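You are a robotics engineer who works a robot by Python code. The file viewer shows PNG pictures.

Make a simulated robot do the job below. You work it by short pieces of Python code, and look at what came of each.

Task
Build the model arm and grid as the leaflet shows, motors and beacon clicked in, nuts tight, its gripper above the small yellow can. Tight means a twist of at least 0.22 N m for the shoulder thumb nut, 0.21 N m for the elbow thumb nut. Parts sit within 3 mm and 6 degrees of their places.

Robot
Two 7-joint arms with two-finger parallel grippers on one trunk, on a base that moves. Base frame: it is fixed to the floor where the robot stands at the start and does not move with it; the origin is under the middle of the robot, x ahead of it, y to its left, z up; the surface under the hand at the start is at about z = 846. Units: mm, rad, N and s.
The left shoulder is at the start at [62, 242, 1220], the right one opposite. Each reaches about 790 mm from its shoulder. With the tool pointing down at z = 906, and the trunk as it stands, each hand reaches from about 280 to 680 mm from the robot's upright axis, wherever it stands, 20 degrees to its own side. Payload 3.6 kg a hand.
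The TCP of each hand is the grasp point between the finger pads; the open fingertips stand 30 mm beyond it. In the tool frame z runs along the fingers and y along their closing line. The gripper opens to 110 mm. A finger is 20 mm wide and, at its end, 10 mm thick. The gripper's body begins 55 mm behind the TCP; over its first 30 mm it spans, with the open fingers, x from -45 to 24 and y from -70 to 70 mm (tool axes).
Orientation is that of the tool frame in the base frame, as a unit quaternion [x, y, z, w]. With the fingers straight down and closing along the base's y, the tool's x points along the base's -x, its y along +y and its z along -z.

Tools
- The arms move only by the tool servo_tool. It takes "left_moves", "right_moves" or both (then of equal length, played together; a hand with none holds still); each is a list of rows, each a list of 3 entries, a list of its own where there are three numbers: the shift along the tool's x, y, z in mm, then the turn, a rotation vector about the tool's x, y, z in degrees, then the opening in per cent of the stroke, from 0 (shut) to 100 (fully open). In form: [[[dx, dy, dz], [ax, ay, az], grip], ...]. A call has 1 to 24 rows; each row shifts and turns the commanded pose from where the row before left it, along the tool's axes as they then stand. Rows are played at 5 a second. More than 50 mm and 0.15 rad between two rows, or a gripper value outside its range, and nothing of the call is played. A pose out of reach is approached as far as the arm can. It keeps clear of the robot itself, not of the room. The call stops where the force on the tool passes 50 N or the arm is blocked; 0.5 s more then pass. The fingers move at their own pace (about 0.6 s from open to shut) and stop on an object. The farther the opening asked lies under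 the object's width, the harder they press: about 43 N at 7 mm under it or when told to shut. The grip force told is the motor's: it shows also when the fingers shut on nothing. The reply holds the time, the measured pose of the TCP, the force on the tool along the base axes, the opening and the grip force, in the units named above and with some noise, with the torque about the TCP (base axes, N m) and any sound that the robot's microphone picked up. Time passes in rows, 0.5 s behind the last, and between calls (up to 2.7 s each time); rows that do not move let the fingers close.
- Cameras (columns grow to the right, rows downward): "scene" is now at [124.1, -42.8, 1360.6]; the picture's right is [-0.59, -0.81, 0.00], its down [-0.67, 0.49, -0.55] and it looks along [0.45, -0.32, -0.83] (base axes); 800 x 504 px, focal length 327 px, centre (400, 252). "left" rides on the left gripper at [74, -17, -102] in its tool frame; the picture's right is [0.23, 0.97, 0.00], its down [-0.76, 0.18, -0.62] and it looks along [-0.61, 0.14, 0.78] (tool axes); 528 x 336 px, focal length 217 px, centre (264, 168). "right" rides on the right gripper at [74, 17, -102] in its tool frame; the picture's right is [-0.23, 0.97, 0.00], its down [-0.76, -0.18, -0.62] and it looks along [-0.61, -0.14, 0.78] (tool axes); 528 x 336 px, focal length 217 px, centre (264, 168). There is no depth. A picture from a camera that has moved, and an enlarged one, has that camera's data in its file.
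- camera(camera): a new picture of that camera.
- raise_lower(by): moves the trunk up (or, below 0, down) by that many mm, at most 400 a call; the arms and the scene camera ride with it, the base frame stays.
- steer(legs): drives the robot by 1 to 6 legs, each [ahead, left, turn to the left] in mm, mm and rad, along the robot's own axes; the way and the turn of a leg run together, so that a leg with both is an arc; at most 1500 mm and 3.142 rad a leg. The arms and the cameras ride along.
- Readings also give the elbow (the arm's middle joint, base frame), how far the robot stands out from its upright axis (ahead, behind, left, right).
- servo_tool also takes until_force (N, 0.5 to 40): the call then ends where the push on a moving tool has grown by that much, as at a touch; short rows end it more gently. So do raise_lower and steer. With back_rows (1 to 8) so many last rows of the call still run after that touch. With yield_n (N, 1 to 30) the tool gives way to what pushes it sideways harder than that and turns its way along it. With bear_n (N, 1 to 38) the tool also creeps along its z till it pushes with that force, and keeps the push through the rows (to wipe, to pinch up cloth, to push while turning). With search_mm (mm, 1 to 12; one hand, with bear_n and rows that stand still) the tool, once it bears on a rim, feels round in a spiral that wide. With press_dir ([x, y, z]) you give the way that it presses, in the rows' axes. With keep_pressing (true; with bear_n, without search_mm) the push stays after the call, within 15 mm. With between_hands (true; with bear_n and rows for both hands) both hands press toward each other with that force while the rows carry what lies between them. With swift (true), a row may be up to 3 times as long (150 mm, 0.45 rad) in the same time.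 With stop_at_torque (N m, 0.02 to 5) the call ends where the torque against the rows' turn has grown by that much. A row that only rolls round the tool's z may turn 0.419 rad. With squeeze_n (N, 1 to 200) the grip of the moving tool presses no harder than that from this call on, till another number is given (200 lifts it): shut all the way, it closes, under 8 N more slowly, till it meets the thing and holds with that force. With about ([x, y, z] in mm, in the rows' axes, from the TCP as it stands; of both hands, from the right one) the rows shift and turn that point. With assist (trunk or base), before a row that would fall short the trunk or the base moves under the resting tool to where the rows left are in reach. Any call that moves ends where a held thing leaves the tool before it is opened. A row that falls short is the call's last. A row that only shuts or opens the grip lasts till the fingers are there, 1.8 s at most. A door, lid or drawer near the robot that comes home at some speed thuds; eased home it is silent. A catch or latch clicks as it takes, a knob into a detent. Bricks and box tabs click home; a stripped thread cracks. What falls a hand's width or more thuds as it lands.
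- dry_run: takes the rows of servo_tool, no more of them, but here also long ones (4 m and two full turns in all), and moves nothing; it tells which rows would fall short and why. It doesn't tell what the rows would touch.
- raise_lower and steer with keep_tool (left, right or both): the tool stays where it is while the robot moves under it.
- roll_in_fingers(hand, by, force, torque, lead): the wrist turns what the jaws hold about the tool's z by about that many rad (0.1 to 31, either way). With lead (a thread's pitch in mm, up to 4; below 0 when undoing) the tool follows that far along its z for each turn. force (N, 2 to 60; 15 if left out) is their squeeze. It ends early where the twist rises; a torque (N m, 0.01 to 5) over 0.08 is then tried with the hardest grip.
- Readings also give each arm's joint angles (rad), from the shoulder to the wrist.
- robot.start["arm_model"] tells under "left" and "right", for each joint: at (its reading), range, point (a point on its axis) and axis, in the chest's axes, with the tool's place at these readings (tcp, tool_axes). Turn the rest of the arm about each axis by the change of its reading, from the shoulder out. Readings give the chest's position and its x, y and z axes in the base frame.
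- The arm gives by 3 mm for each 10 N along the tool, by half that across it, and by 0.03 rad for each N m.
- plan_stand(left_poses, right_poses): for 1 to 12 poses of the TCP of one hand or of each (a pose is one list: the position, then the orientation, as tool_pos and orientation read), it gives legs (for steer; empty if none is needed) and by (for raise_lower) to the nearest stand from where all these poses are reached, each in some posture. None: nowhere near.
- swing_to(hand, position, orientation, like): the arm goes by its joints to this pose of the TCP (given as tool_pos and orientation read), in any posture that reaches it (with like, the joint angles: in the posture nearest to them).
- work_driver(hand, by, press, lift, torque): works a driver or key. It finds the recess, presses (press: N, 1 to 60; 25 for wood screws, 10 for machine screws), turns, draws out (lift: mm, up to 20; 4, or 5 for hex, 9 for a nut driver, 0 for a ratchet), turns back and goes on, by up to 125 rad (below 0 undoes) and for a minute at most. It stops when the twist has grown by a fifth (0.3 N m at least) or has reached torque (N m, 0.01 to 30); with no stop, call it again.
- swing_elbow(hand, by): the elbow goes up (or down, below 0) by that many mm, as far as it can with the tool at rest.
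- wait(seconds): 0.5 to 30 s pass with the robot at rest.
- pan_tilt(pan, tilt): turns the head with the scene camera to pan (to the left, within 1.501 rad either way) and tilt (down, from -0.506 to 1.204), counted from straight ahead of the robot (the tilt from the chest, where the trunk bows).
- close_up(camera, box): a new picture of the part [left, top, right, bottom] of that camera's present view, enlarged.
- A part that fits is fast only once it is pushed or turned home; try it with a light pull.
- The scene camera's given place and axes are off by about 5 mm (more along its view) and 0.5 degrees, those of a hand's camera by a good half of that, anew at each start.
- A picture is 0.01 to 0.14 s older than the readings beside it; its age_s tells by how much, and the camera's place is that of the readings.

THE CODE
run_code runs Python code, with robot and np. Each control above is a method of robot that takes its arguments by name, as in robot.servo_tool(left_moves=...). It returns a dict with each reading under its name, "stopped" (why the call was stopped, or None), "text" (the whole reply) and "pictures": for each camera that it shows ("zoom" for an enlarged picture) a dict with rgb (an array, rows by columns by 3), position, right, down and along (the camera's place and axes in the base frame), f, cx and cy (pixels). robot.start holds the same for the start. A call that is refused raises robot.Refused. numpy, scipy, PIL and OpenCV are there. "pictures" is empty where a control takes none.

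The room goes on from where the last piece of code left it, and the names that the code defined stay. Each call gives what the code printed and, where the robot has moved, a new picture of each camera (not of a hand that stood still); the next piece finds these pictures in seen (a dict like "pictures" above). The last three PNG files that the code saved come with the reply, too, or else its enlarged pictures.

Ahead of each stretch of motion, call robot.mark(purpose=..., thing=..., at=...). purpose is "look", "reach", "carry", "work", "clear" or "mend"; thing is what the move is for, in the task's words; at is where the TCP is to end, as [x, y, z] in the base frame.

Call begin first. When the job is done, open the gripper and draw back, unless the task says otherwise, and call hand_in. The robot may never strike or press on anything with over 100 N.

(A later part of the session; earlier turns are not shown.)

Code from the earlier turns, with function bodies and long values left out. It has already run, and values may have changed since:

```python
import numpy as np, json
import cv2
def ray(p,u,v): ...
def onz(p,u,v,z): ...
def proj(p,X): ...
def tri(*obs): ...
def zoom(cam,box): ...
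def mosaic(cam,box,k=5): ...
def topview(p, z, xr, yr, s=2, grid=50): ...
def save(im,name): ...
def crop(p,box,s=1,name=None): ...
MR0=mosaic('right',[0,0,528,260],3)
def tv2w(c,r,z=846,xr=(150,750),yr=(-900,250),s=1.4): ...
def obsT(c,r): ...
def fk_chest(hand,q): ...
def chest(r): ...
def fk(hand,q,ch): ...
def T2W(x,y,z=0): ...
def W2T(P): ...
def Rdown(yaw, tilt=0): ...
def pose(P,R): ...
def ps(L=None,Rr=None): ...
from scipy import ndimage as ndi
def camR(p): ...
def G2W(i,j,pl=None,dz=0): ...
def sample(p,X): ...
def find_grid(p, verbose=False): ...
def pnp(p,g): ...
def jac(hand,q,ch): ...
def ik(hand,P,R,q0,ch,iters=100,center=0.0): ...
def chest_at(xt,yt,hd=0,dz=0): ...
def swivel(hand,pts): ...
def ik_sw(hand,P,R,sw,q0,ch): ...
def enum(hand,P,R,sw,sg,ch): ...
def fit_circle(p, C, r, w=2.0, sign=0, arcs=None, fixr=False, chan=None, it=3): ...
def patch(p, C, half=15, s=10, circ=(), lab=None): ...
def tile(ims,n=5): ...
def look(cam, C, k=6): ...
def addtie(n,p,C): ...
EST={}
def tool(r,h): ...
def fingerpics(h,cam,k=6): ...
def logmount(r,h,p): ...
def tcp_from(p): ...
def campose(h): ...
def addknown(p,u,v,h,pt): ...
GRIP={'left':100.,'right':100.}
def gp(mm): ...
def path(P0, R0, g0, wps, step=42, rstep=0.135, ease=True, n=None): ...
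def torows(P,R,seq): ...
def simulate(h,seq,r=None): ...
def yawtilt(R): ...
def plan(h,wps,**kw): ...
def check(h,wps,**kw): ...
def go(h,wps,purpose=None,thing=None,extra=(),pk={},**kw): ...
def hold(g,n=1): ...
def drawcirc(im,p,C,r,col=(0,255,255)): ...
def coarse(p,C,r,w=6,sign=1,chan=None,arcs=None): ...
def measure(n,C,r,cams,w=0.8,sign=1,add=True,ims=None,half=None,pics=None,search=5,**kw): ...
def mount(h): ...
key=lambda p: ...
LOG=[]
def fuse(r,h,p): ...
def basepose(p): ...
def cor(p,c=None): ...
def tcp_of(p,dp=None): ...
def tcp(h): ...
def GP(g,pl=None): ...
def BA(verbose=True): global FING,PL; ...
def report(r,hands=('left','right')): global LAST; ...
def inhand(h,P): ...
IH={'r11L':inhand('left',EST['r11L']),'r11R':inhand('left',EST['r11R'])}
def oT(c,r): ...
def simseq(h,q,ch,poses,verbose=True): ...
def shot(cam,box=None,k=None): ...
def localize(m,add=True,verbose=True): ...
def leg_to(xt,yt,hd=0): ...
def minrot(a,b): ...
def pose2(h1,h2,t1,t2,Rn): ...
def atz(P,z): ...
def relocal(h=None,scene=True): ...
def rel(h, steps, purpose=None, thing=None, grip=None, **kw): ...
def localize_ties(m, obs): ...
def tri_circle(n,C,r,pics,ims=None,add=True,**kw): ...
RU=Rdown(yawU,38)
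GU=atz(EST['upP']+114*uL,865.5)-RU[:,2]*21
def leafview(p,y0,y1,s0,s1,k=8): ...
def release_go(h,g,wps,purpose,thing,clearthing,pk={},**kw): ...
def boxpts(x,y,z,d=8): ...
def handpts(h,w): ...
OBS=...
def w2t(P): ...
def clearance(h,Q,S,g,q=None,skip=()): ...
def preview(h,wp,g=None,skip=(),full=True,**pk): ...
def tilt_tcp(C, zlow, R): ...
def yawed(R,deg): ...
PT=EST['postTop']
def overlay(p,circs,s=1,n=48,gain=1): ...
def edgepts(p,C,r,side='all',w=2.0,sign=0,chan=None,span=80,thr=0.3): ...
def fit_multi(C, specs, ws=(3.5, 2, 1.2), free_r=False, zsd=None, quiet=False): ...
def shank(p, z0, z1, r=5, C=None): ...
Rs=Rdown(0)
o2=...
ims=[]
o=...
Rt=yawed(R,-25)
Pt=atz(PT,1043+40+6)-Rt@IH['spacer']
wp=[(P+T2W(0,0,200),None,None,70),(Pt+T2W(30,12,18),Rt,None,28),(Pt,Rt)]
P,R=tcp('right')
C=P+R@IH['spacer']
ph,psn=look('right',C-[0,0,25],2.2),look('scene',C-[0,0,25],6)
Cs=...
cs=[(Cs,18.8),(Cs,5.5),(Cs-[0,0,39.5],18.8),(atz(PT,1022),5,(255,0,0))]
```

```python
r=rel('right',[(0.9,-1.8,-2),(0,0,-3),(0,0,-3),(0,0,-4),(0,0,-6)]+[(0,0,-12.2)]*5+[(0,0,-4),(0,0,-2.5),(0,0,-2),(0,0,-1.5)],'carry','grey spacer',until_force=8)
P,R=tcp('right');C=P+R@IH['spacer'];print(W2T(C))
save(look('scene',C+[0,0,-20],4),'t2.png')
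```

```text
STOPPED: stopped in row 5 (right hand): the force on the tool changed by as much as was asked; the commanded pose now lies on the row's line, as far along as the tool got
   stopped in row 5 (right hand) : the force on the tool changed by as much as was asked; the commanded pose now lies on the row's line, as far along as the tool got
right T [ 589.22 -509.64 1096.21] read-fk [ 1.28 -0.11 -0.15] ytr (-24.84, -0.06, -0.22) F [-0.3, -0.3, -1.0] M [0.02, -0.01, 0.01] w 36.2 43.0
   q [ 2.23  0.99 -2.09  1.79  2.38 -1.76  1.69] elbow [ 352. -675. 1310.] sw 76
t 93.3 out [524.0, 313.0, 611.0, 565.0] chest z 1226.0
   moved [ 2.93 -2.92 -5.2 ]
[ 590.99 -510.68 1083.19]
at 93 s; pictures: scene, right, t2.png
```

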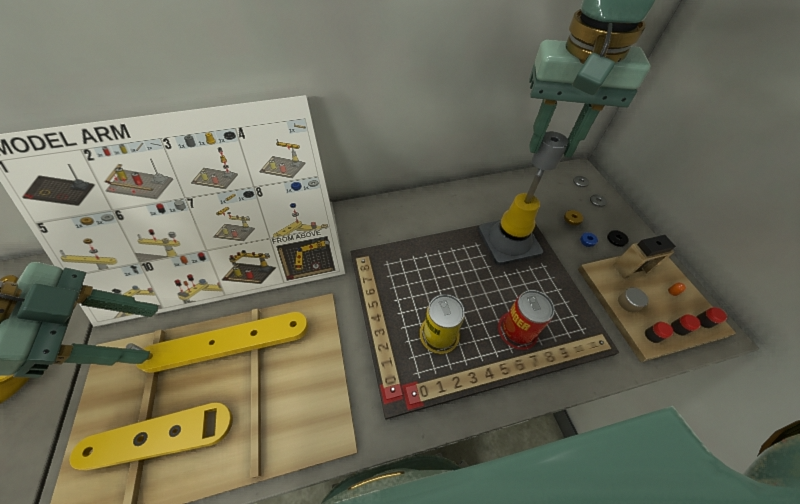

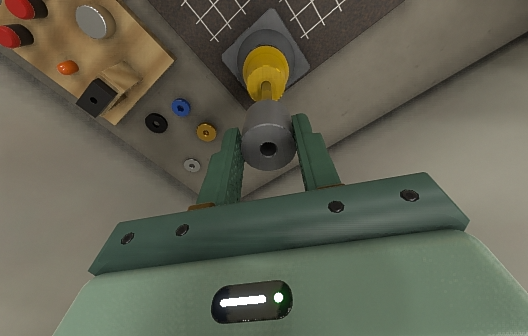

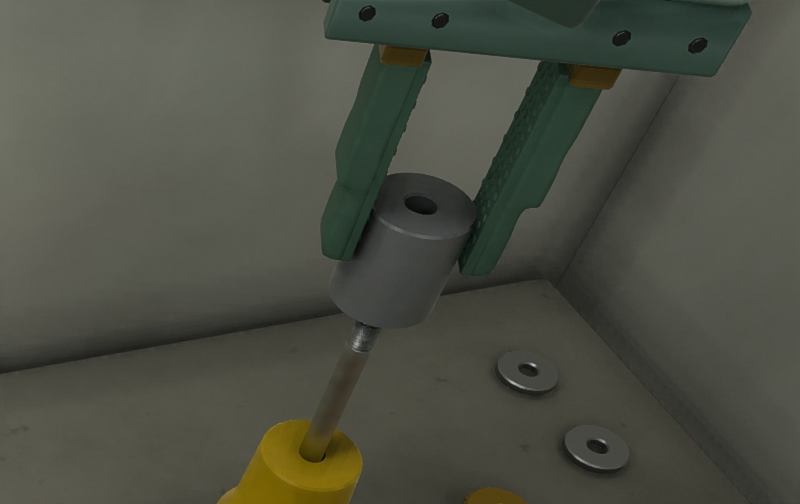

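```python
relocal('right');P,R=tcp('right');C=P+R@IH['spacer'];print('hand',W2T(P),'predicted',W2T(C),'post',W2T(PT))
for l in LOG[-3:]: print(l[0],W2T(l[1]),W2T(l[2]),W2T(l[3]))
ph,psn=look('right',C-[0,0,25],2.2),look('scene',C-[0,0,25],6)
Cs=fit_multi(C,[(ph,-0.3,18.7,'far',0),(ph,-39.5,18.7,'near',0),(psn,-39.5,18.7,'near',0),(psn,-0.3,18.7,'far',0)],ws=(2,1.2,1),zsd=1)
shank(ph,985,1015);shank(psn,985,1015);print(W2T(Cs-PT))
cs=[(Cs,18.7),(Cs,5.5),(Cs-[0,0,39.5],18.7),(atz(PT,1022),5,(255,0,0)),(atz(PT,963.6),20,(255,0,0))]
save(overlay(ph,cs,2,gain=1.5),'t3.png');save(overlay(psn,cs,1.5,gain=1.5),'t2.png')
```

```text
scene 70 pts; dp [ 0.41 -0.59  0.47] [-0.04 -0.02  0.  ] rms 0.24
right 9 pts; dp [-0.01 -0.3   0.02] [ 0.03  0.01 -0.01] rms 0.2
hand [ 589.01 -509.46 1095.97] predicted [ 590.77 -510.5  1082.95] post [ 588.61 -509.3  1042.96]
right [ 586.27 -506.99 1100.7 ] [ 586.09 -506.38 1102.03] [ 587.3  -507.32 1101.13]
left [502.25  92.47 966.2 ] [501.46  92.47 968.68] [503.03  92.43 968.39]
right [ 589.91 -509.68 1096.2 ] [ 588.63 -509.57 1096.35] [ 589.41 -509.81 1095.53]
fit [ 590.83 -510.52 1083.42] dr 0.0 [(53, 45), (40, 36), (39, 37), (37, 37)]
shank right offset 0.17 along [0.6 0.8] dia 9.95
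shank scene offset 0.02 along [0.68 0.73] dia 9.75
[ 2.22 -1.22 40.46]
at 93 s; pictures: t3.png, t2.png
```

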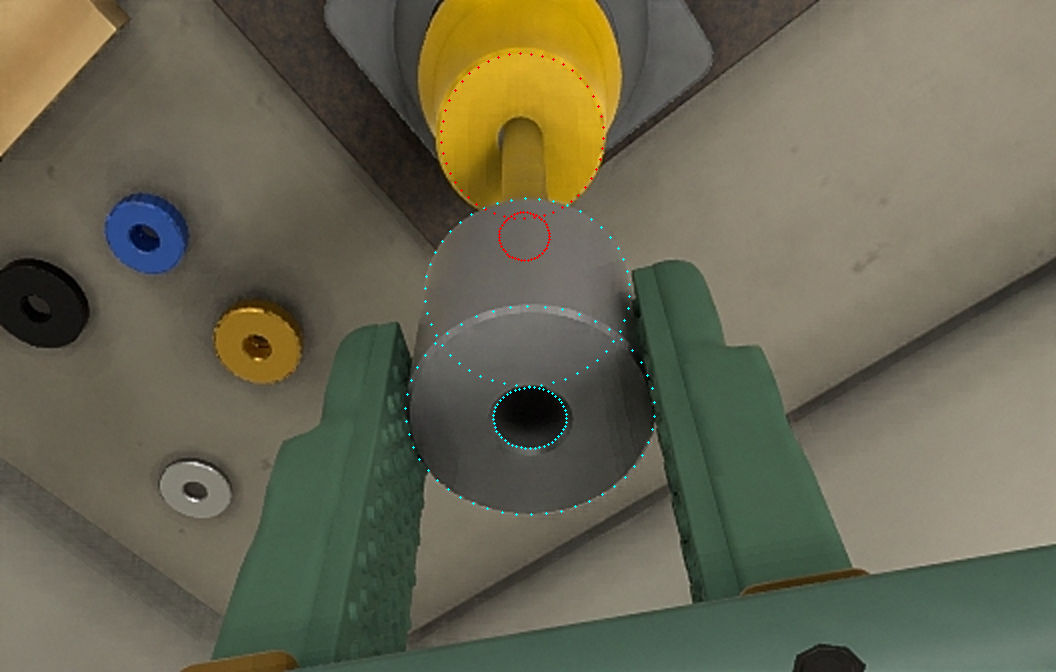

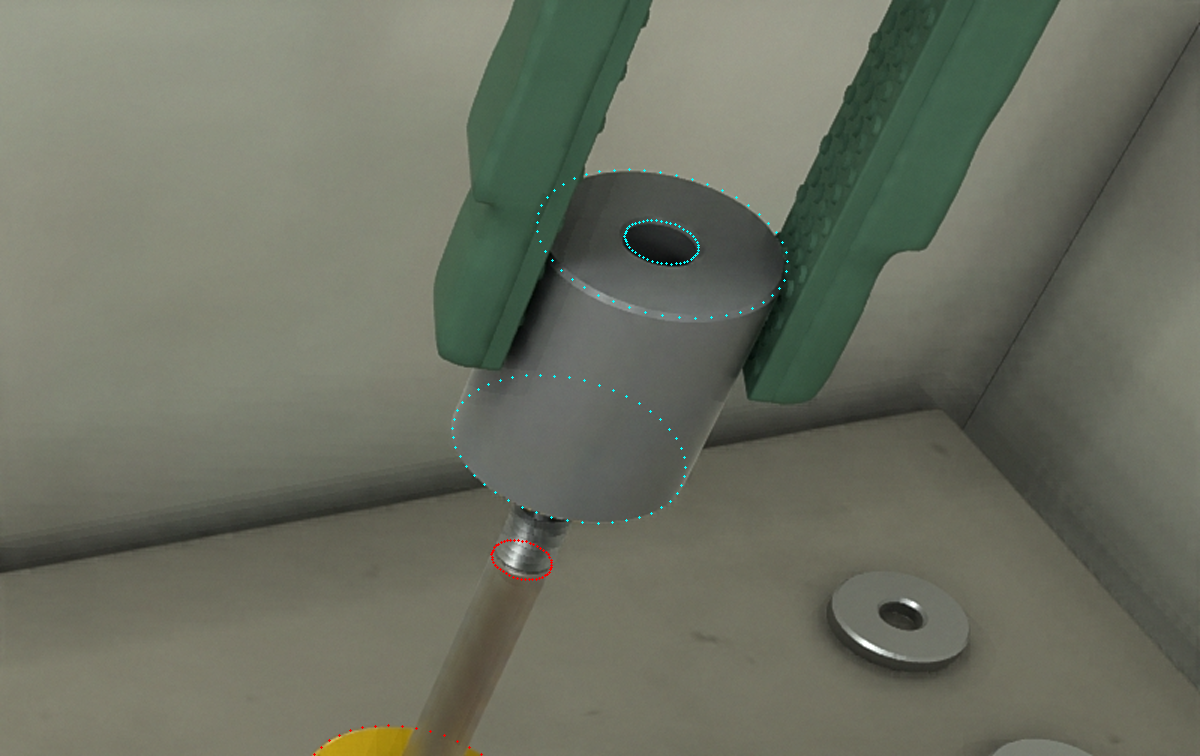

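```python
r=rel('right',[(-2.0,1.15,0.3),(0,0,-2),(0,0,-3),(0,0,-4),(0,0,-6)]+[(0,0,-11.6)]*5+[(0,0,-4),(0,0,-2.5),(0,0,-2),(0,0,-1.5)],'carry','grey spacer',until_force=8)
P,R=tcp('right');C=P+R@IH['spacer'];print(W2T(C))
save(look('scene',C+[0,0,-20],4),'t2.png')
```

```text
STOPPED: stopped in row 14 (right hand): the force on the tool changed by as much as was asked; the commanded pose now lies on the row's line, as far along as the tool got
   stopped in row 14 (right hand) : the force on the tool changed by as much as was asked; the commanded pose now lies on the row's line, as far along as the tool got
right T [ 587.41 -508.49 1016.65] read-fk [0.75 0.12 0.13] ytr (-24.82, -0.0, -0.33) F [-1.0, 0.7, 1.7] M [-0.04, -0.04, 0.01] w 36.2 43.4
   q [ 2.04  1.   -2.09  1.82  2.16 -1.57  1.65] elbow [ 362. -675. 1277.] sw 74
t 98.3 out [523.0, 313.0, 611.0, 567.0] chest z 1226.1
   moved [ -1.6    0.98 -79.32]
[ 589.18 -509.55 1003.63]
at 98 s; pictures: scene, right, t2.png
```

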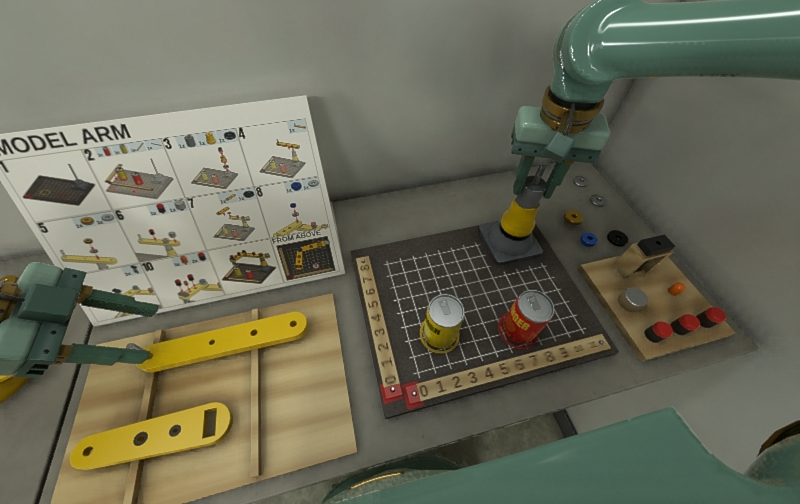

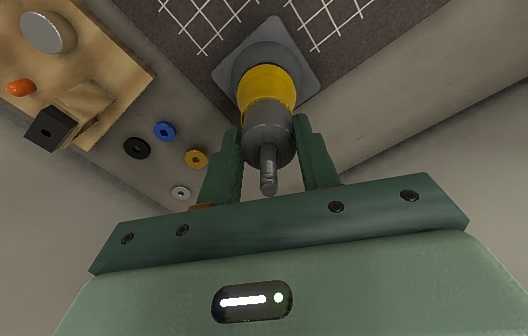

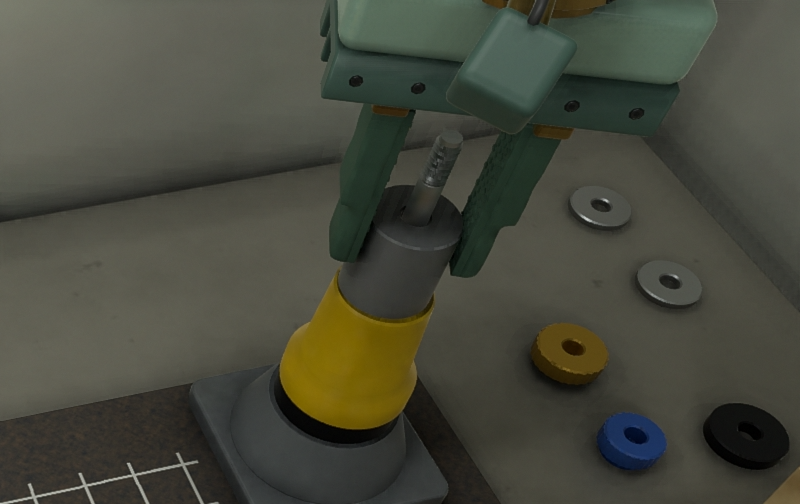

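```python
OBS['spacer']=(588.6,-509.3,19,1003.6)
ims=[];P,R=tcp('left');print(W2T(P),yawtilt(R))
for n,r_,sg in (('stud',3.95,0),('upM',4.4,1),('upP',5.5,1),('upC',5.6,1)):
    print(W2T(EST[n]));measure(n,EST[n],r_,['left','scene'],add=False,ims=ims,search=3,sign=sg)
save(tile(ims,8),'t.png')
Rw=Rdown(-30,21);fw=-Rw[:,0]*[1,1,0];fw/=np.linalg.norm(fw)
Gw=tilt_tcp(EST['w2']-2.5*fw,839.6,Rw);print('Gw',W2T(Gw))
P,R=tcp('right')
wp=[(P+T2W(0,0,75),None,gp(56),30),(Gw+T2W(-45,45,190),Rdown(-30,14),gp(50),80),(Gw+T2W(-4,2,60),Rw,gp(48),20),(Gw+[0,0,28],Rw)]
preview('right',wp+[(Gw,Rw)],g=gp(56),skip=(('w2','finger'),))
```

```text
[501.94  92.24 967.64] (-89.7, 38.08, 0.04)
[503.65 116.44 918.89]
stud left [504.04 114.85 918.89] r 3.96 e 0.01
stud scene [503.59 116.74 918.89] r 3.99 e 0.05
[504.37  28.35 873.15]
upM left [504.7   26.57 873.15] r 4.35 e 0.05
upM scene [504.19  28.71 873.15] r 4.42 e 0.05
[504.65 -33.71 873.25]
upP left [505.14 -35.41 873.25] r 5.27 e 0.1
upP scene [504.55 -33.36 873.25] r 5.44 e 0.05
[505.01 -93.76 873.26]
upC left [505.55 -95.6  873.26] r 5.47 e 0.09
upC scene [504.94 -93.41 873.26] r 5.63 e 0.05
Gw [ 713.9  -752.18  871.19]
[ 587. -508. 1039.] [ 2.09  1.01 -2.09  1.82  2.22 -1.63  1.66] 0.0 [ 360. -676. 1285.] 10 ('finger', 'spacer')
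[ 589. -512. 1078.] [ 2.18  1.   -2.08  1.8   2.33 -1.73  1.67] 0.0 [ 354. -676. 1301.] 21 ('finger', 'post')
[ 603. -546. 1086.] [ 2.19  1.04 -2.08  1.74  2.3  -1.75  1.61] 0.0 [ 344. -683. 1298.] 19 ('finger', 'post')
[ 618. -583. 1080.] [ 2.16  1.08 -2.06  1.66  2.23 -1.73  1.52] 0.0 [ 338. -690. 1289.] 50 ('finger', 'post')
[ 633. -620. 1075.] [ 2.12  1.1  -2.05  1.56  2.16 -1.69  1.41] 0.0 [ 335. -693. 1281.] 63 ('elbow', 'right wall')
[ 648. -656. 1067.] [ 2.08  1.11 -2.03  1.46  2.1  -1.63  1.3 ] 0.0 [ 335. -695. 1274.] 61 ('elbow', 'right wall')
[ 664. -689. 1051.] [ 2.01  1.11 -2.02  1.35  2.03 -1.52  1.19] 0.0 [ 339. -694. 1264.] 62 ('elbow', 'right wall')
[ 679. -715. 1025.] [ 1.92  1.09 -2.01  1.23  1.97 -1.39  1.07] 0.0 [ 348. -690. 1252.] 43 ('body', 'right wall')
[ 691. -731.  990.] [ 1.82  1.05 -2.    1.13  1.93 -1.25  0.98] 0.0 [ 360. -684. 1237.] 29 ('body', 'right wall')
[ 703. -743.  953.] [ 1.71  1.   -1.99  1.01  1.91 -1.11  0.89] 0.1 [ 373. -674. 1218.] 18 ('body', 'right wall')
[ 712. -751.  915.] [ 1.6   0.93 -1.97  0.86  1.92 -1.    0.78] 0.0 [ 388. -660. 1195.] 10 ('body', 'right wall')
[ 714. -752.  885.] [ 1.51  0.87 -1.95  0.76  1.96 -0.94  0.71] 0.1 [ 398. -648. 1175.] 9 ('body', 'right wall')
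[ 714. -752.  871.] [ 1.47  0.84 -1.94  0.7   1.97 -0.91  0.67] 0.0 [ 401. -641. 1165.] 9 ('body', 'right wall')
13 every row is in reach
at 98 s; pictures: scene, t.png
```

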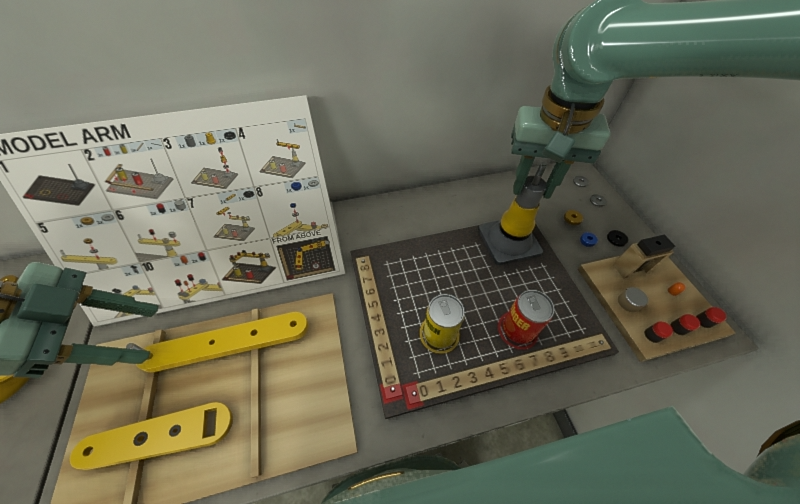

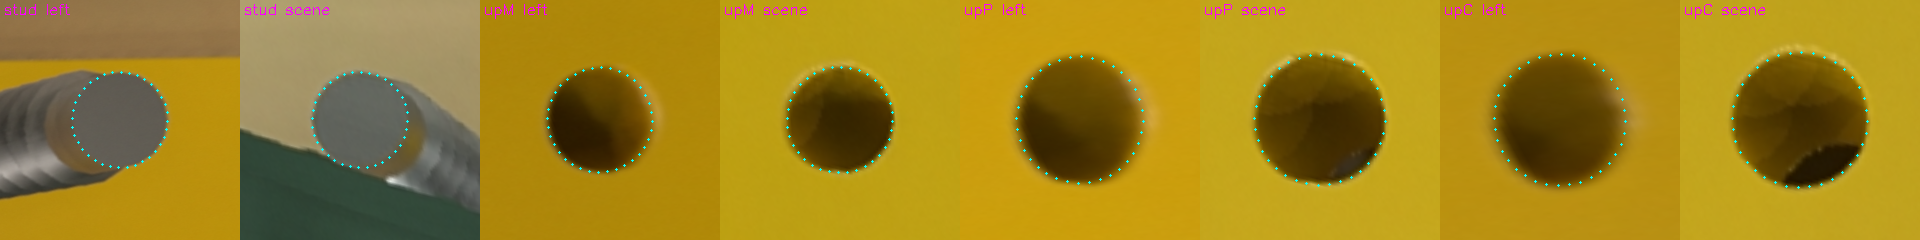

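```python
Rw=Rdown(-39,21);fw=-Rw[:,0]*[1,1,0];fw/=np.linalg.norm(fw)
Gw=tilt_tcp(EST['w2']-2.5*fw,839.6,Rw)
P,R=tcp('right')
wp=[(P+T2W(0,0,88),None,gp(56),30),(Gw+T2W(-45,45,195),Rdown(-35,14),gp(50),80),(Gw+T2W(-4,2,60),Rw,gp(48),20),(Gw+[0,0,24],Rw)]
seqR=path(P,R,gp(56),wp);rowsR=hold(gp(56))+torows(P,R,seqR)
print(robot.dry_run(right_moves=rowsR)['text'],min(clearance('right',Q,S,g_,x[0]) for (Q,S,g_),x in zip(seqR[1:],simulate('right',seqR)[1:])))
GUc=GU+T2W(0.4,-1.7,0)
seqL,rowsL=plan('left',[(GUc,RU)],n=6);rowsL=hold(GRIP['left'],len(rowsR)-len(rowsL))+rowsL
robot.mark(purpose='reach',thing='upper arm link and steel washer',at=[float(v) for v in GU])
r=robot.servo_tool(left_moves=rowsL,right_moves=rowsR);GRIP['right']=gp(48);report(r)
ims=[];o=measure('w2',EST['w2'],16.8,['right'],add=False,ims=ims,search=3,sign=0,w=1.2,pics=[look('right',EST['w2'],3)]);print(W2T(EST['w2']))
o1=measure('w1',EST['w1'],16.8,['right'],add=False,ims=ims,search=3,sign=0,w=1.2,pics=[look('right',EST['w1'],3)]);print(W2T(EST['w1']))
save(tile(ims),'t.png');save(look('scene',GU,3.5),'t2.png')
```

```text
every row is in reach (np.float64(12.893848063575774), 'body', 'right wall')
left T [504.03  91.09 883.99] read-fk [ 0.07  0.22 -0.57] ytr (-89.66, 38.13, 0.05) F [0.2, -0.4, 0.5] M [0.01, -0.03, -0.02] w 55.4 0.0
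   q [ 0.89  1.26 -1.26  1.88 -1.54  1.05  1.59] elbow [ 276.  346. 1144.] sw 83
right T [ 714.23 -752.17  893.16] read-fk [ 0.97 -0.76 -2.13] ytr (-39.33, 20.83, 0.01) F [0.1, -0.6, 0.2] M [0.01, 0.0, -0.03] w 48.0 0.0
   q [ 1.54  0.86 -1.99  0.77  1.91 -0.99  0.95] elbow [ 399. -643. 1183.] sw 64
t 101.8 out [632.0, 313.0, 599.0, 611.0] chest z 1226.8
w2 right [ 718.06 -754.32  843.5 ] r 17.0 e 0.05
[ 717.29 -754.14  843.5 ]
w1 right [ 654.2  -757.12  843.5 ] r 16.89 e 0.06
[ 653.39 -756.98  843.5 ]
at 102 s; pictures: scene, right, left, t.png, t2.png
```

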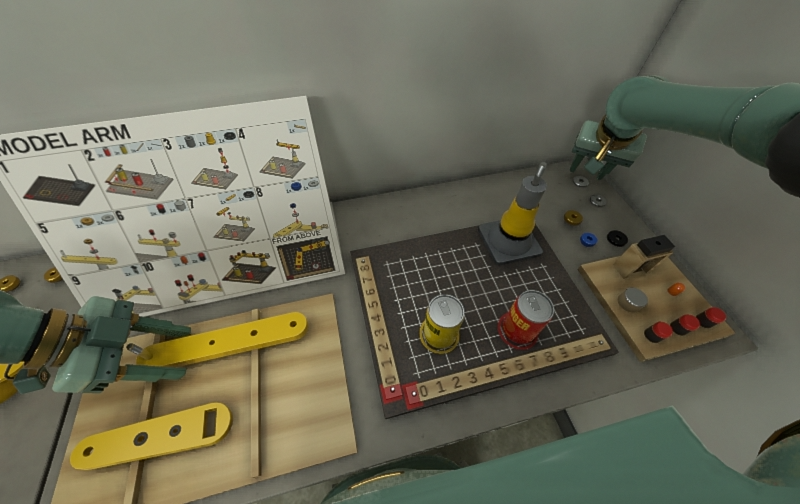

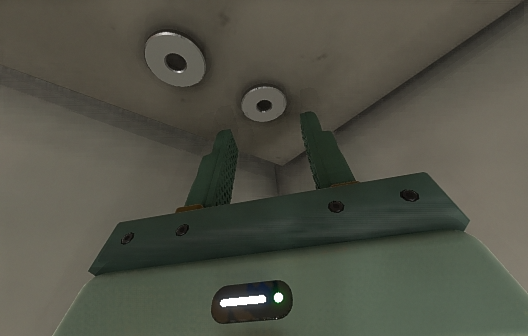

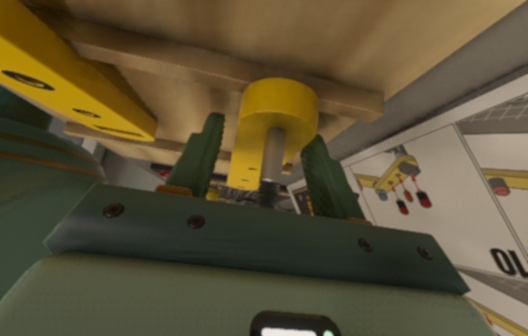

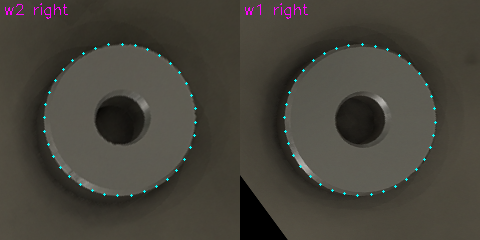

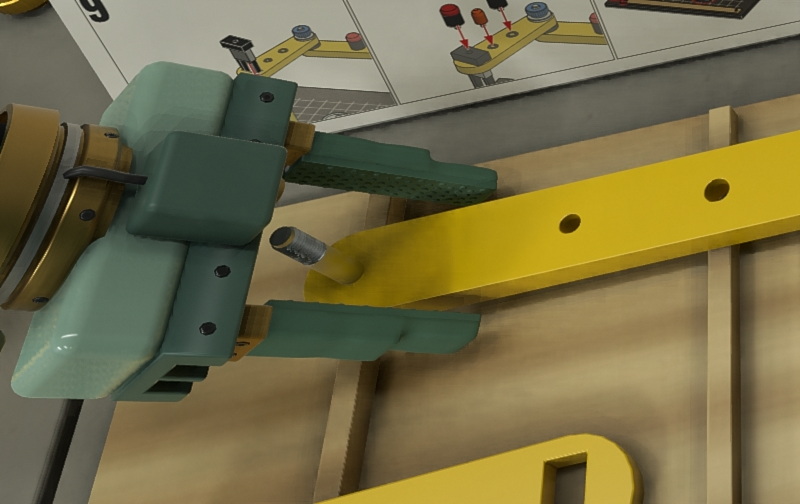

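```python
Cw2=T2W(717.7,-754.2,843.5);Gw=tilt_tcp(Cw2-2.8*fw,839.6,Rw);P,R=tcp('right');d=W2T(Gw-P);print(d)
r=rel('right',[(d[0],d[1],-8),(0,0,-8),(0,0,d[2]+16+2.5),(0,0,-1.5),(0,0,-1.5),(0,0,-1)],'reach','steel washer',until_force=2.5)
P,R=tcp('right');print('tip',W2T(P+R@[10,0,30]))
ims=[];o=measure('w2',EST['w2'],17,['right'],add=False,ims=ims,search=3,sign=0,w=1.2,pics=[look('right',EST['w2'],2.5)]);print(inhand('right',o[0][1]))
save(cv2.resize(o[0][0]['rgb'],None,fx=2,fy=2),'t.png')
```

```text
[  0.2    0.62 -21.97]
STOPPED: stopped in row 6 (right hand): the force on the tool changed by as much as was asked; the commanded pose now lies on the row's line, as far along as the tool got
   stopped in row 6 (right hand) : the force on the tool changed by as much as was asked; the commanded pose now lies on the row's line, as far along as the tool got
right T [ 713.55 -750.42  872.28] read-fk [ 0.4   0.6  -1.55] ytr (-39.28, 20.84, 0.04) F [-0.9, 0.8, 1.9] M [0.0, 0.02, 0.04] w 47.9 0.0
   q [ 1.48  0.82 -1.97  0.71  1.92 -0.95  0.91] elbow [ 403. -637. 1168.] sw 63
t 104.0 out [631.0, 313.0, 600.0, 610.0] chest z 1226.8
   moved [ -0.68   1.75 -20.89]
tip [ 714.59 -751.24  840.68]
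w2 right [ 718.29 -754.32  843.5 ] r 17.16 e 0.05
[ 4.5  -0.03 29.08]
at 104 s; pictures: scene, right, t.png
```

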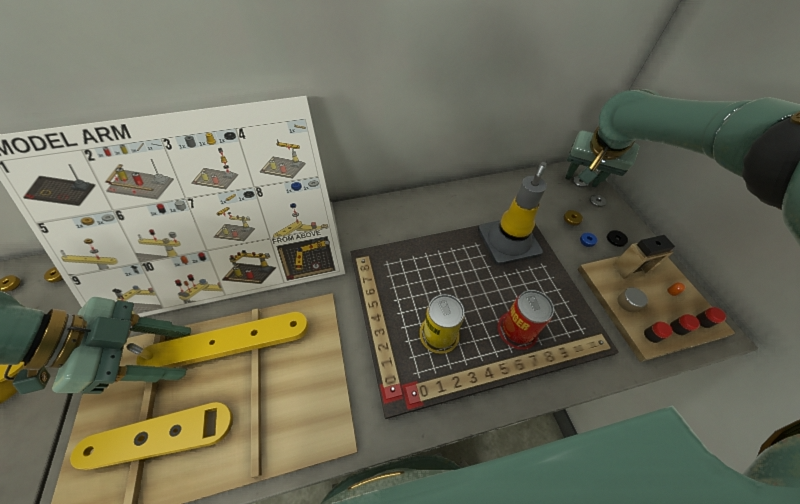

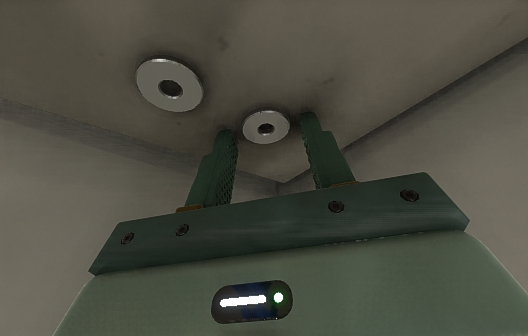

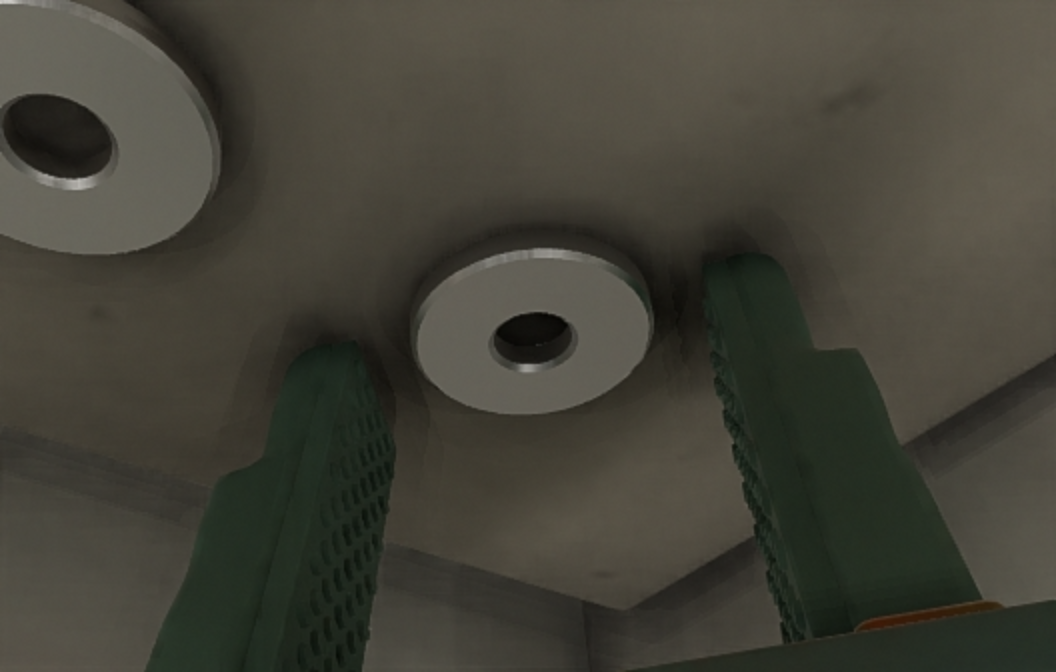

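```python
robot.mark(purpose='reach',thing='upper arm link and steel washer',at=[float(v) for v in tcp('left')[0]])
r=robot.servo_tool(left_moves=hold(0),right_moves=hold(0),squeeze_n=200);GRIP['left']=GRIP['right']=0.;report(r)
relocal();ims=[]
o=measure('w2',atz(EST['w2'],844.9),16.9,['right'],add=False,ims=ims,search=3,sign=0,w=1.2,pics=[look('right',EST['w2'],2.5)]);IH['w2']=inhand('right',o[0][1]);print(IH['w2']);AXW=tcp('right')[1].T@np.array([0,0,1.])
LK={}
for n,r_,sg in (('stud',3.95,0),('upM',4.4,1),('upP',5.5,1),('upC',5.6,1)):
    print(W2T(EST[n]));LK[n]=measure(n,EST[n],r_,['scene'],add=False,ims=ims,search=3,sign=sg)[0][1]
save(tile(ims),'t.png');save(cv2.resize(o[0][0]['rgb'],None,fx=2,fy=2),'t2.png')
```

```text
left_mean force : [0.12, -0.06, 0.23]
   right_mean force : [-0.45, 0.11, 1.21]
left T [503.45  91.93 882.43] read-fk [ 0.1   0.79 -0.99] ytr (-89.68, 38.13, 0.03) F [-0.3, -0.1, 1.1] M [-0.21, -0.01, -0.06] w 38.2 42.9
   q [ 0.88  1.26 -1.26  1.87 -1.54  1.04  1.58] elbow [ 276.  346. 1144.] sw 83
right T [ 714.22 -750.13  872.54] read-fk [ 0.02  0.16 -1.88] ytr (-39.22, 20.81, 0.05) F [0.2, -0.2, 0.0] M [0.04, -0.02, 0.0] w 32.5 43.1
   q [ 1.48  0.82 -1.96  0.71  1.92 -0.95  0.91] elbow [ 403. -637. 1168.] sw 63
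t 105.0 out [632.0, 313.0, 600.0, 610.0] chest z 1226.8
scene 69 pts; dp [ 0.43 -0.24  0.01] [-0.03 -0.03  0.  ] rms 0.24
w2 right [ 717.82 -753.13  844.9 ] r 16.95 e 0.06
[ 5.44 -0.08 27.5 ]
[503.65 116.44 918.89]
stud scene [503.76 116.87 918.89] r 3.91 e 0.0
[504.37  28.35 873.15]
upM scene [504.32  28.78 873.15] r 4.42 e 0.05
[504.65 -33.71 873.25]
upP scene [504.72 -33.34 873.25] r 5.44 e 0.05
[505.01 -93.76 873.26]
upC scene [505.15 -93.43 873.26] r 5.64 e 0.05
at 105 s; pictures: scene, right, left, t.png, t2.png
```

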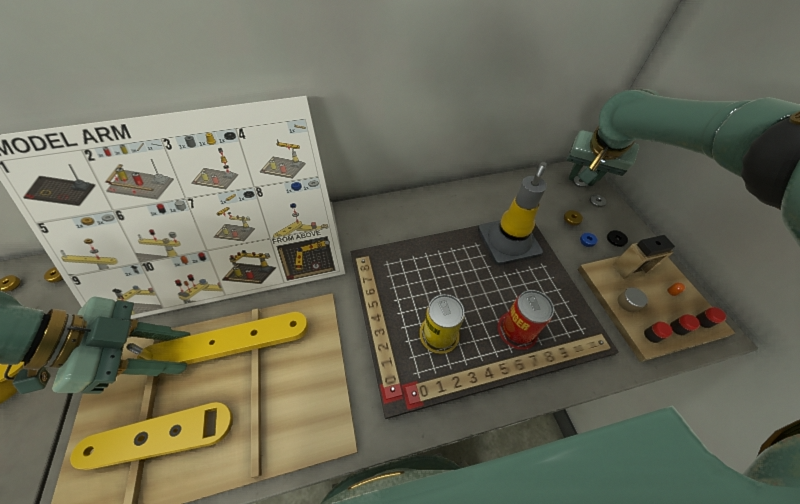

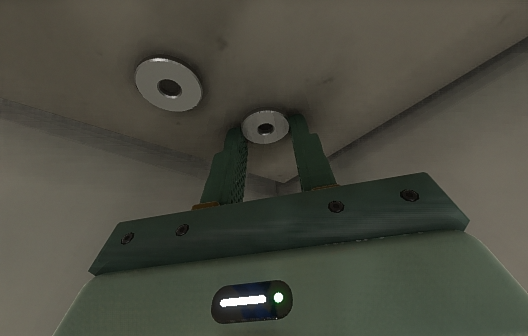

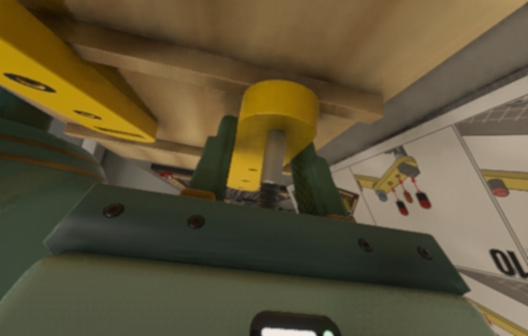

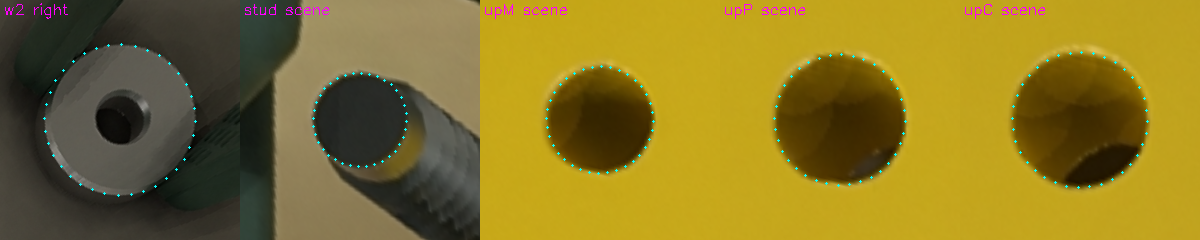

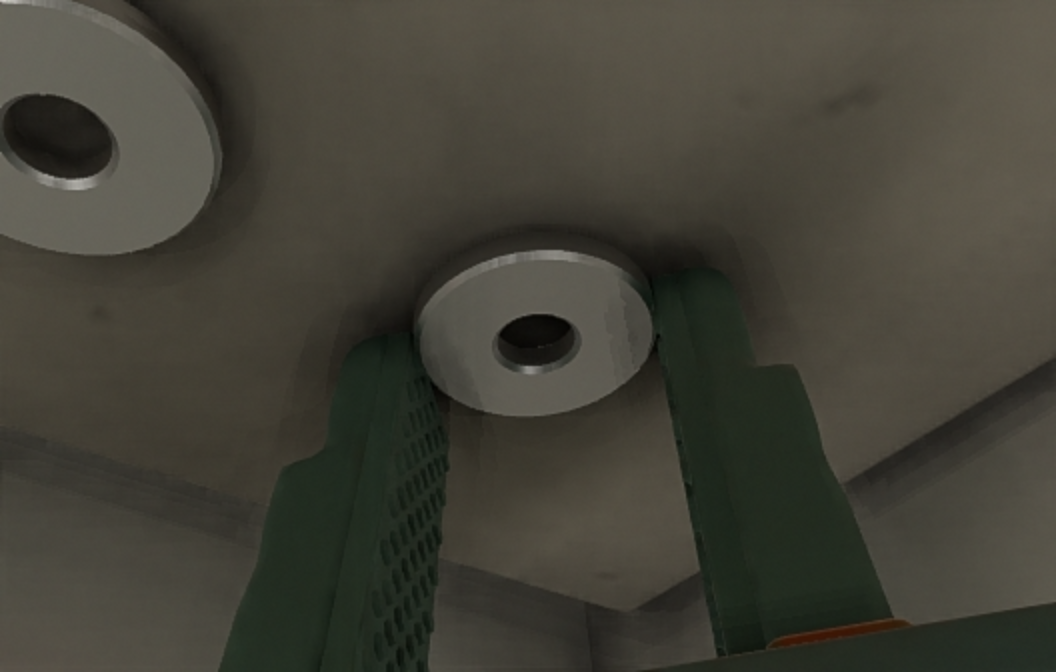

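```python
uF=EST['foreB']-EST['foreP'];uF/=np.linalg.norm(uF);vF=np.cross([0,0,1.],uF);vF/=np.linalg.norm(vF);nF=np.cross(uF,vF);print('slope',np.degrees(np.arcsin(uF[2])),W2T(uF),nF)
def planeview(p,O,u,v,ur,vr,s=6):
    U,V=np.meshgrid(np.arange(ur[0],ur[1],1/s)+0.5/s,np.arange(vr[1],vr[0],-1/s)-0.5/s)
    return sample(cor(p),O+U[...,None]*u+V[...,None]*v)
Mf=shot('scene',[55,390,240,485],6)
ims=[planeview(p,EST['foreP'],uF,vF,(-25,175),(-35,35),8) for p in (Mf,MR0)]
for im in ims:
    for s_ in range(0,170,10): cv2.line(im,((s_+25)*8,270),((s_+25)*8,290),(255,0,0),1)
save(tile(ims,1),'t.png')
g=ims[0].astype(float).sum(2);pr=np.abs(ndi.gaussian_filter1d(g[200:260].mean(0),1.5,order=1));idx=[i for i in range(1100,1500) if pr[i]==pr[i-10:i+11].max() and pr[i]>3];print([(round((i+.5)/8-25,2),round(pr[i])) for i in idx])
pr=np.abs(ndi.gaussian_filter1d(g[:,1290:1340].mean(1),1.5,order=1));idx=[i for i in range(12,545) if pr[i]==pr[i-10:i+11].max() and pr[i]>3];print([(round(35-(i+.5)/8,2),round(pr[i])) for i in idx])
```

```text
slope -5.90372573424358 [ 0.01 -0.99 -0.1 ] [-0.01 -0.1   0.99]
[(132.19, 32), (137.06, 11), (140.56, 3), (142.19, 3), (148.19, 42)]
[(24.94, 18), (17.44, 43), (13.69, 14), (11.06, 7), (-18.06, 42), (-25.94, 21), (-28.56, 31), (-31.31, 14)]
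at 105 s; pictures: t.png
```

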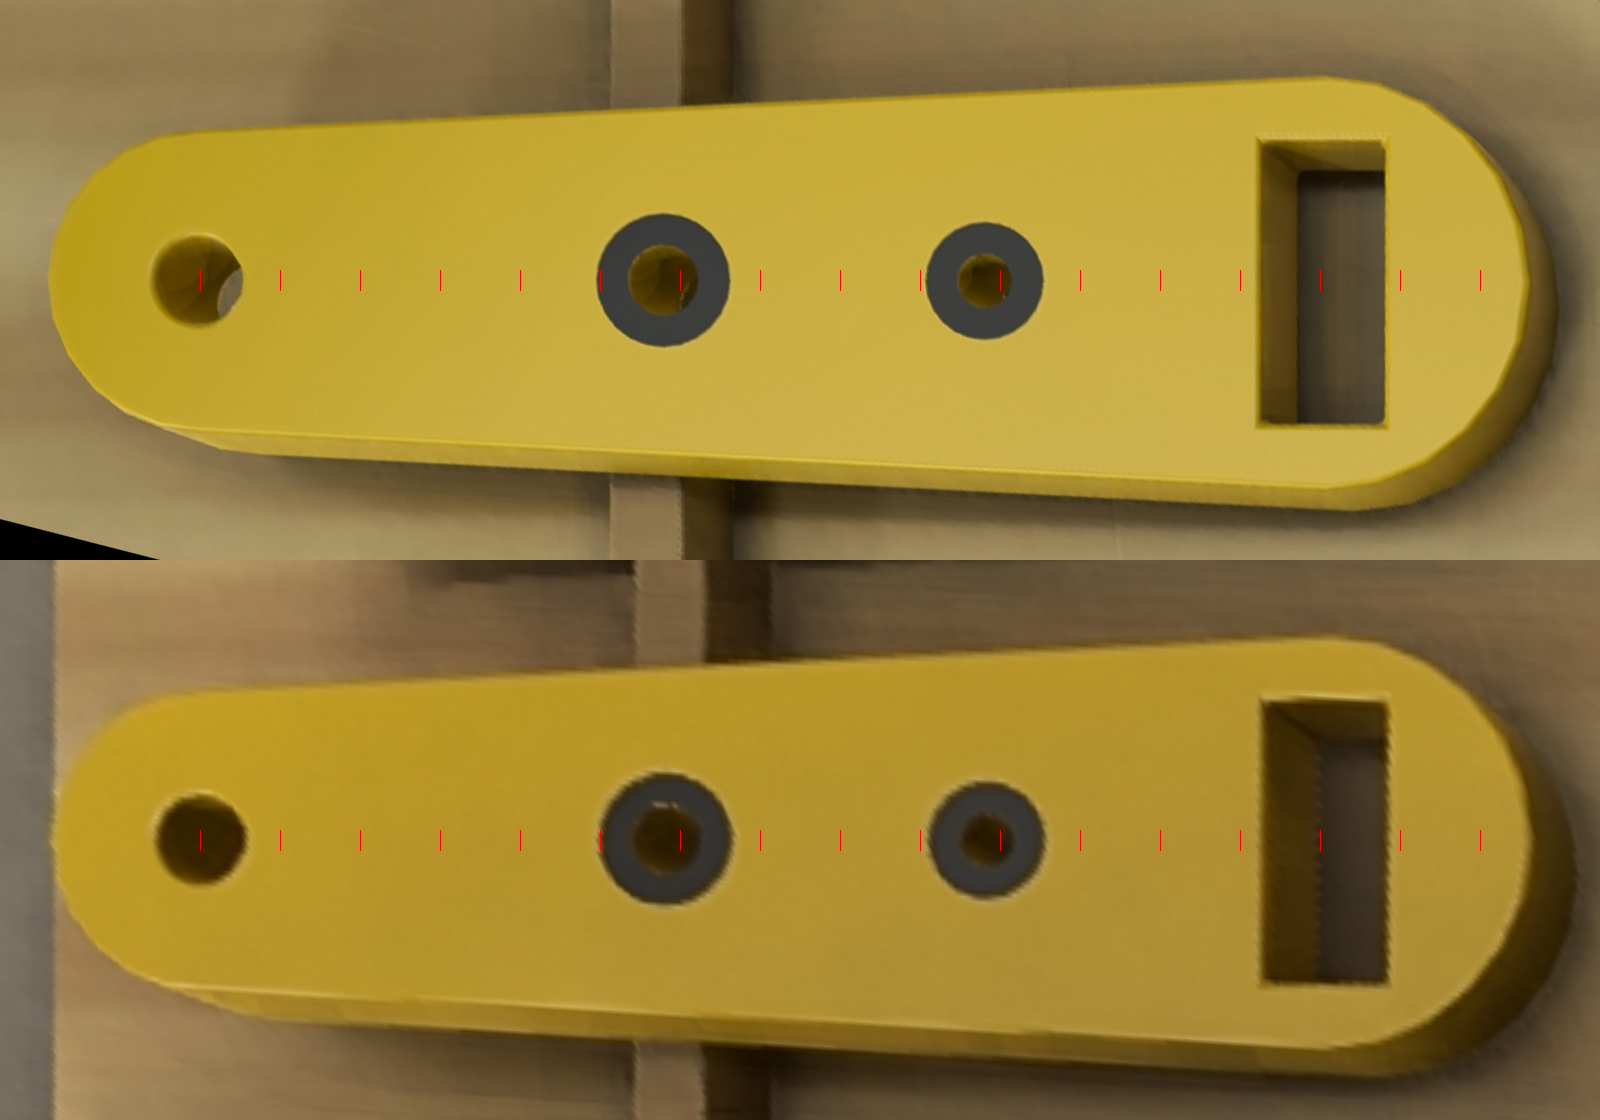

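```python
L1,L2=150.15,140.6
def elbow_target(S,Yc):
    d=(Yc-S)[:2];D=np.linalg.norm(d);a=np.arctan2(d[1],d[0])-np.arccos((L1**2+D**2-L2**2)/(2*L1*D));return np.array([np.cos(a),np.sin(a),0])
YC=T2W(441.0,-318.8);uT=elbow_target(PT,YC);ELB=atz(PT,0)+L1*uT;print('elbow',W2T(ELB),np.degrees(np.arctan2(W2T(uT)[1],W2T(uT)[0])))
for n in LK: IH[n]=inhand('left',LK[n])
P,R=tcp('left');AXL=R.T@np.array([0,0,1.]);dirL=LK['stud']-LK['upC'];dirL[2]=0;dirL/=np.linalg.norm(dirL)
RtL=minrot(dirL,uT)@R;PtL=atz(PT,1043+15.2+6)-RtL@IH['upP'];print(W2T(PtL),yawtilt(RtL))
wpL=[(P+[0,0,110],None,None,70),(PtL+T2W(-25,130,22),RtL,None,60),(PtL+T2W(-2,20,12),RtL,None,12),(PtL,RtL)]
preview('left',wpL+[(PtL-[0,0,45],RtL)],skip=('stud',))
P,R=tcp('right');RtW=yawed(R,55)
wpR=[(P+T2W(0,0,70),None,None,50),(T2W(625,-640,1105),RtW)]
preview('right',wpR,skip=('w2',))
```

```text
elbow [ 575.51 -359.73    0.  ] 95.00541173399337
[ 577.24 -384.54 1073.38] (-85.06, 38.13, 0.03)
[503.  92. 905.] [ 0.91  1.3  -1.24  1.92 -1.54  1.08  1.61] 0.0 [ 270.  350. 1154.] 58 ('body', 'leaflet')
[503.  92. 945.] [ 0.98  1.34 -1.21  1.99 -1.54  1.16  1.65] 0.0 [ 264.  355. 1170.] 79 ('body', 'leaflet')
[506.  76. 982.] [ 1.05  1.34 -1.17  2.05 -1.56  1.23  1.74] 0.0 [ 268.  355. 1176.] 97 ('body', 'leaflet')
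[ 510.   44. 1005.] [ 1.11  1.28 -1.15  2.1  -1.63  1.26  1.9 ] 0.0 [ 287.  348. 1171.] 105 ('body', 'leaflet')
[ 516.    6. 1018.] [ 1.15  1.17 -1.15  2.14 -1.71  1.28  2.06] 0.0 [ 315.  334. 1161.] 108 ('body', 'leaflet')
[ 521.  -33. 1030.] [ 1.2   1.06 -1.16  2.15 -1.8   1.3   2.21] 0.0 [ 345.  316. 1153.] 109 ('body', 'leaflet')
[ 526.  -71. 1041.] [ 1.25  0.94 -1.17  2.14 -1.87  1.32  2.34] 0.0 [ 375.  292. 1148.] 111 ('body', 'leaflet')
[ 532. -110. 1052.] [ 1.3   0.81 -1.19  2.11 -1.94  1.35  2.45] 0.0 [ 405.  264. 1147.] 113 ('body', 'leaflet')
[ 537. -149. 1064.] [ 1.35  0.68 -1.21  2.06 -2.    1.37  2.55] 0.0 [ 431.  233. 1148.] 115 ('body', 'leaflet')
[ 543. -187. 1075.] [ 1.39  0.56 -1.23  2.   -2.04  1.39  2.62] 0.0 [ 453.  198. 1153.] 116 ('body', 'leaflet')
[ 548. -226. 1086.] [ 1.43  0.43 -1.24  1.92 -2.08  1.4   2.68] 0.0 [ 471.  162. 1159.] 117 ('body', 'leaflet')
[ 555. -266. 1091.] [ 1.46  0.31 -1.26  1.81 -2.11  1.4   2.71] 0.0 [ 483.  124. 1165.] 141 ('shell', 'leaflet')
[ 563. -305. 1091.] [ 1.48  0.18 -1.28  1.68 -2.12  1.39  2.71] 0.0 [ 490.   85. 1168.] 149 ('finger', 'ycan')
[ 571. -345. 1087.] [ 1.49  0.05 -1.29  1.53 -2.13  1.37  2.69] 0.0 [ 491.   45. 1171.] 136 ('finger', 'post')
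[ 577. -381. 1072.] [ 1.47 -0.06 -1.31  1.38 -2.14  1.33  2.66] 0.0 [ 487.    9. 1167.] 98 ('finger', 'spacer')
[ 577. -385. 1043.] [ 1.42 -0.07 -1.34  1.36 -2.16  1.28  2.66] 0.0 [ 483.    6. 1150.] 83 ('finger', 'spacer')
[ 577. -385. 1028.] [ 1.39 -0.07 -1.35  1.35 -2.17  1.26  2.65] 0.0 [ 481.    6. 1142.] 80 ('finger', 'spacer')
17 every row is in reach
[ 714. -750.  894.] [ 1.54  0.86 -1.98  0.78  1.9  -0.99  0.95] 0.0 [ 401. -645. 1181.] 14 ('body', 'right wall')
[ 712. -747.  932.] [ 1.65  0.92 -2.    0.91  1.88 -1.07  1.04] 0.0 [ 390. -659. 1205.] 17 ('body', 'right wall')
[ 704. -738.  957.] [ 1.73  0.99 -2.    1.05  1.85 -1.12  1.03] 0.1 [ 374. -674. 1221.] 24 ('body', 'right wall')
[ 695. -726.  978.] [ 1.79  1.06 -1.99  1.17  1.84 -1.15  0.96] 0.1 [ 356. -687. 1231.] 34 ('body', 'right wall')
[ 684. -712.  998.] [ 1.85  1.13 -1.98  1.3   1.85 -1.2   0.89] 0.0 [ 338. -697. 1239.] 47 ('body', 'right wall')
[ 672. -698. 1019.] [ 1.9   1.19 -1.96  1.4   1.87 -1.25  0.82] 0.0 [ 322. -706. 1244.] 50 ('elbow', 'right wall')
[ 661. -684. 1040.] [ 1.95  1.24 -1.94  1.48  1.91 -1.31  0.74] 0.0 [ 308. -712. 1248.] 44 ('elbow', 'right wall')
[ 649. -670. 1061.] [ 1.99  1.27 -1.92  1.55  1.96 -1.38  0.66] 0.0 [ 296. -717. 1251.] 39 ('elbow', 'right wall')
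[ 638. -656. 1082.] [ 2.03  1.3  -1.89  1.61  2.02 -1.45  0.58] 0.0 [ 287. -720. 1253.] 36 ('elbow', 'right wall')
[ 629. -645. 1098.] [ 2.06  1.32 -1.87  1.65  2.08 -1.51  0.52] 0.0 [ 281. -722. 1255.] 34 ('elbow', 'right wall')
[ 625. -640. 1105.] [ 2.08  1.33 -1.86  1.66  2.1  -1.53  0.5 ] 0.0 [ 279. -722. 1256.] 34 ('elbow', 'right wall')
11 every row is in reach
at 105 s; pictures: scene
```

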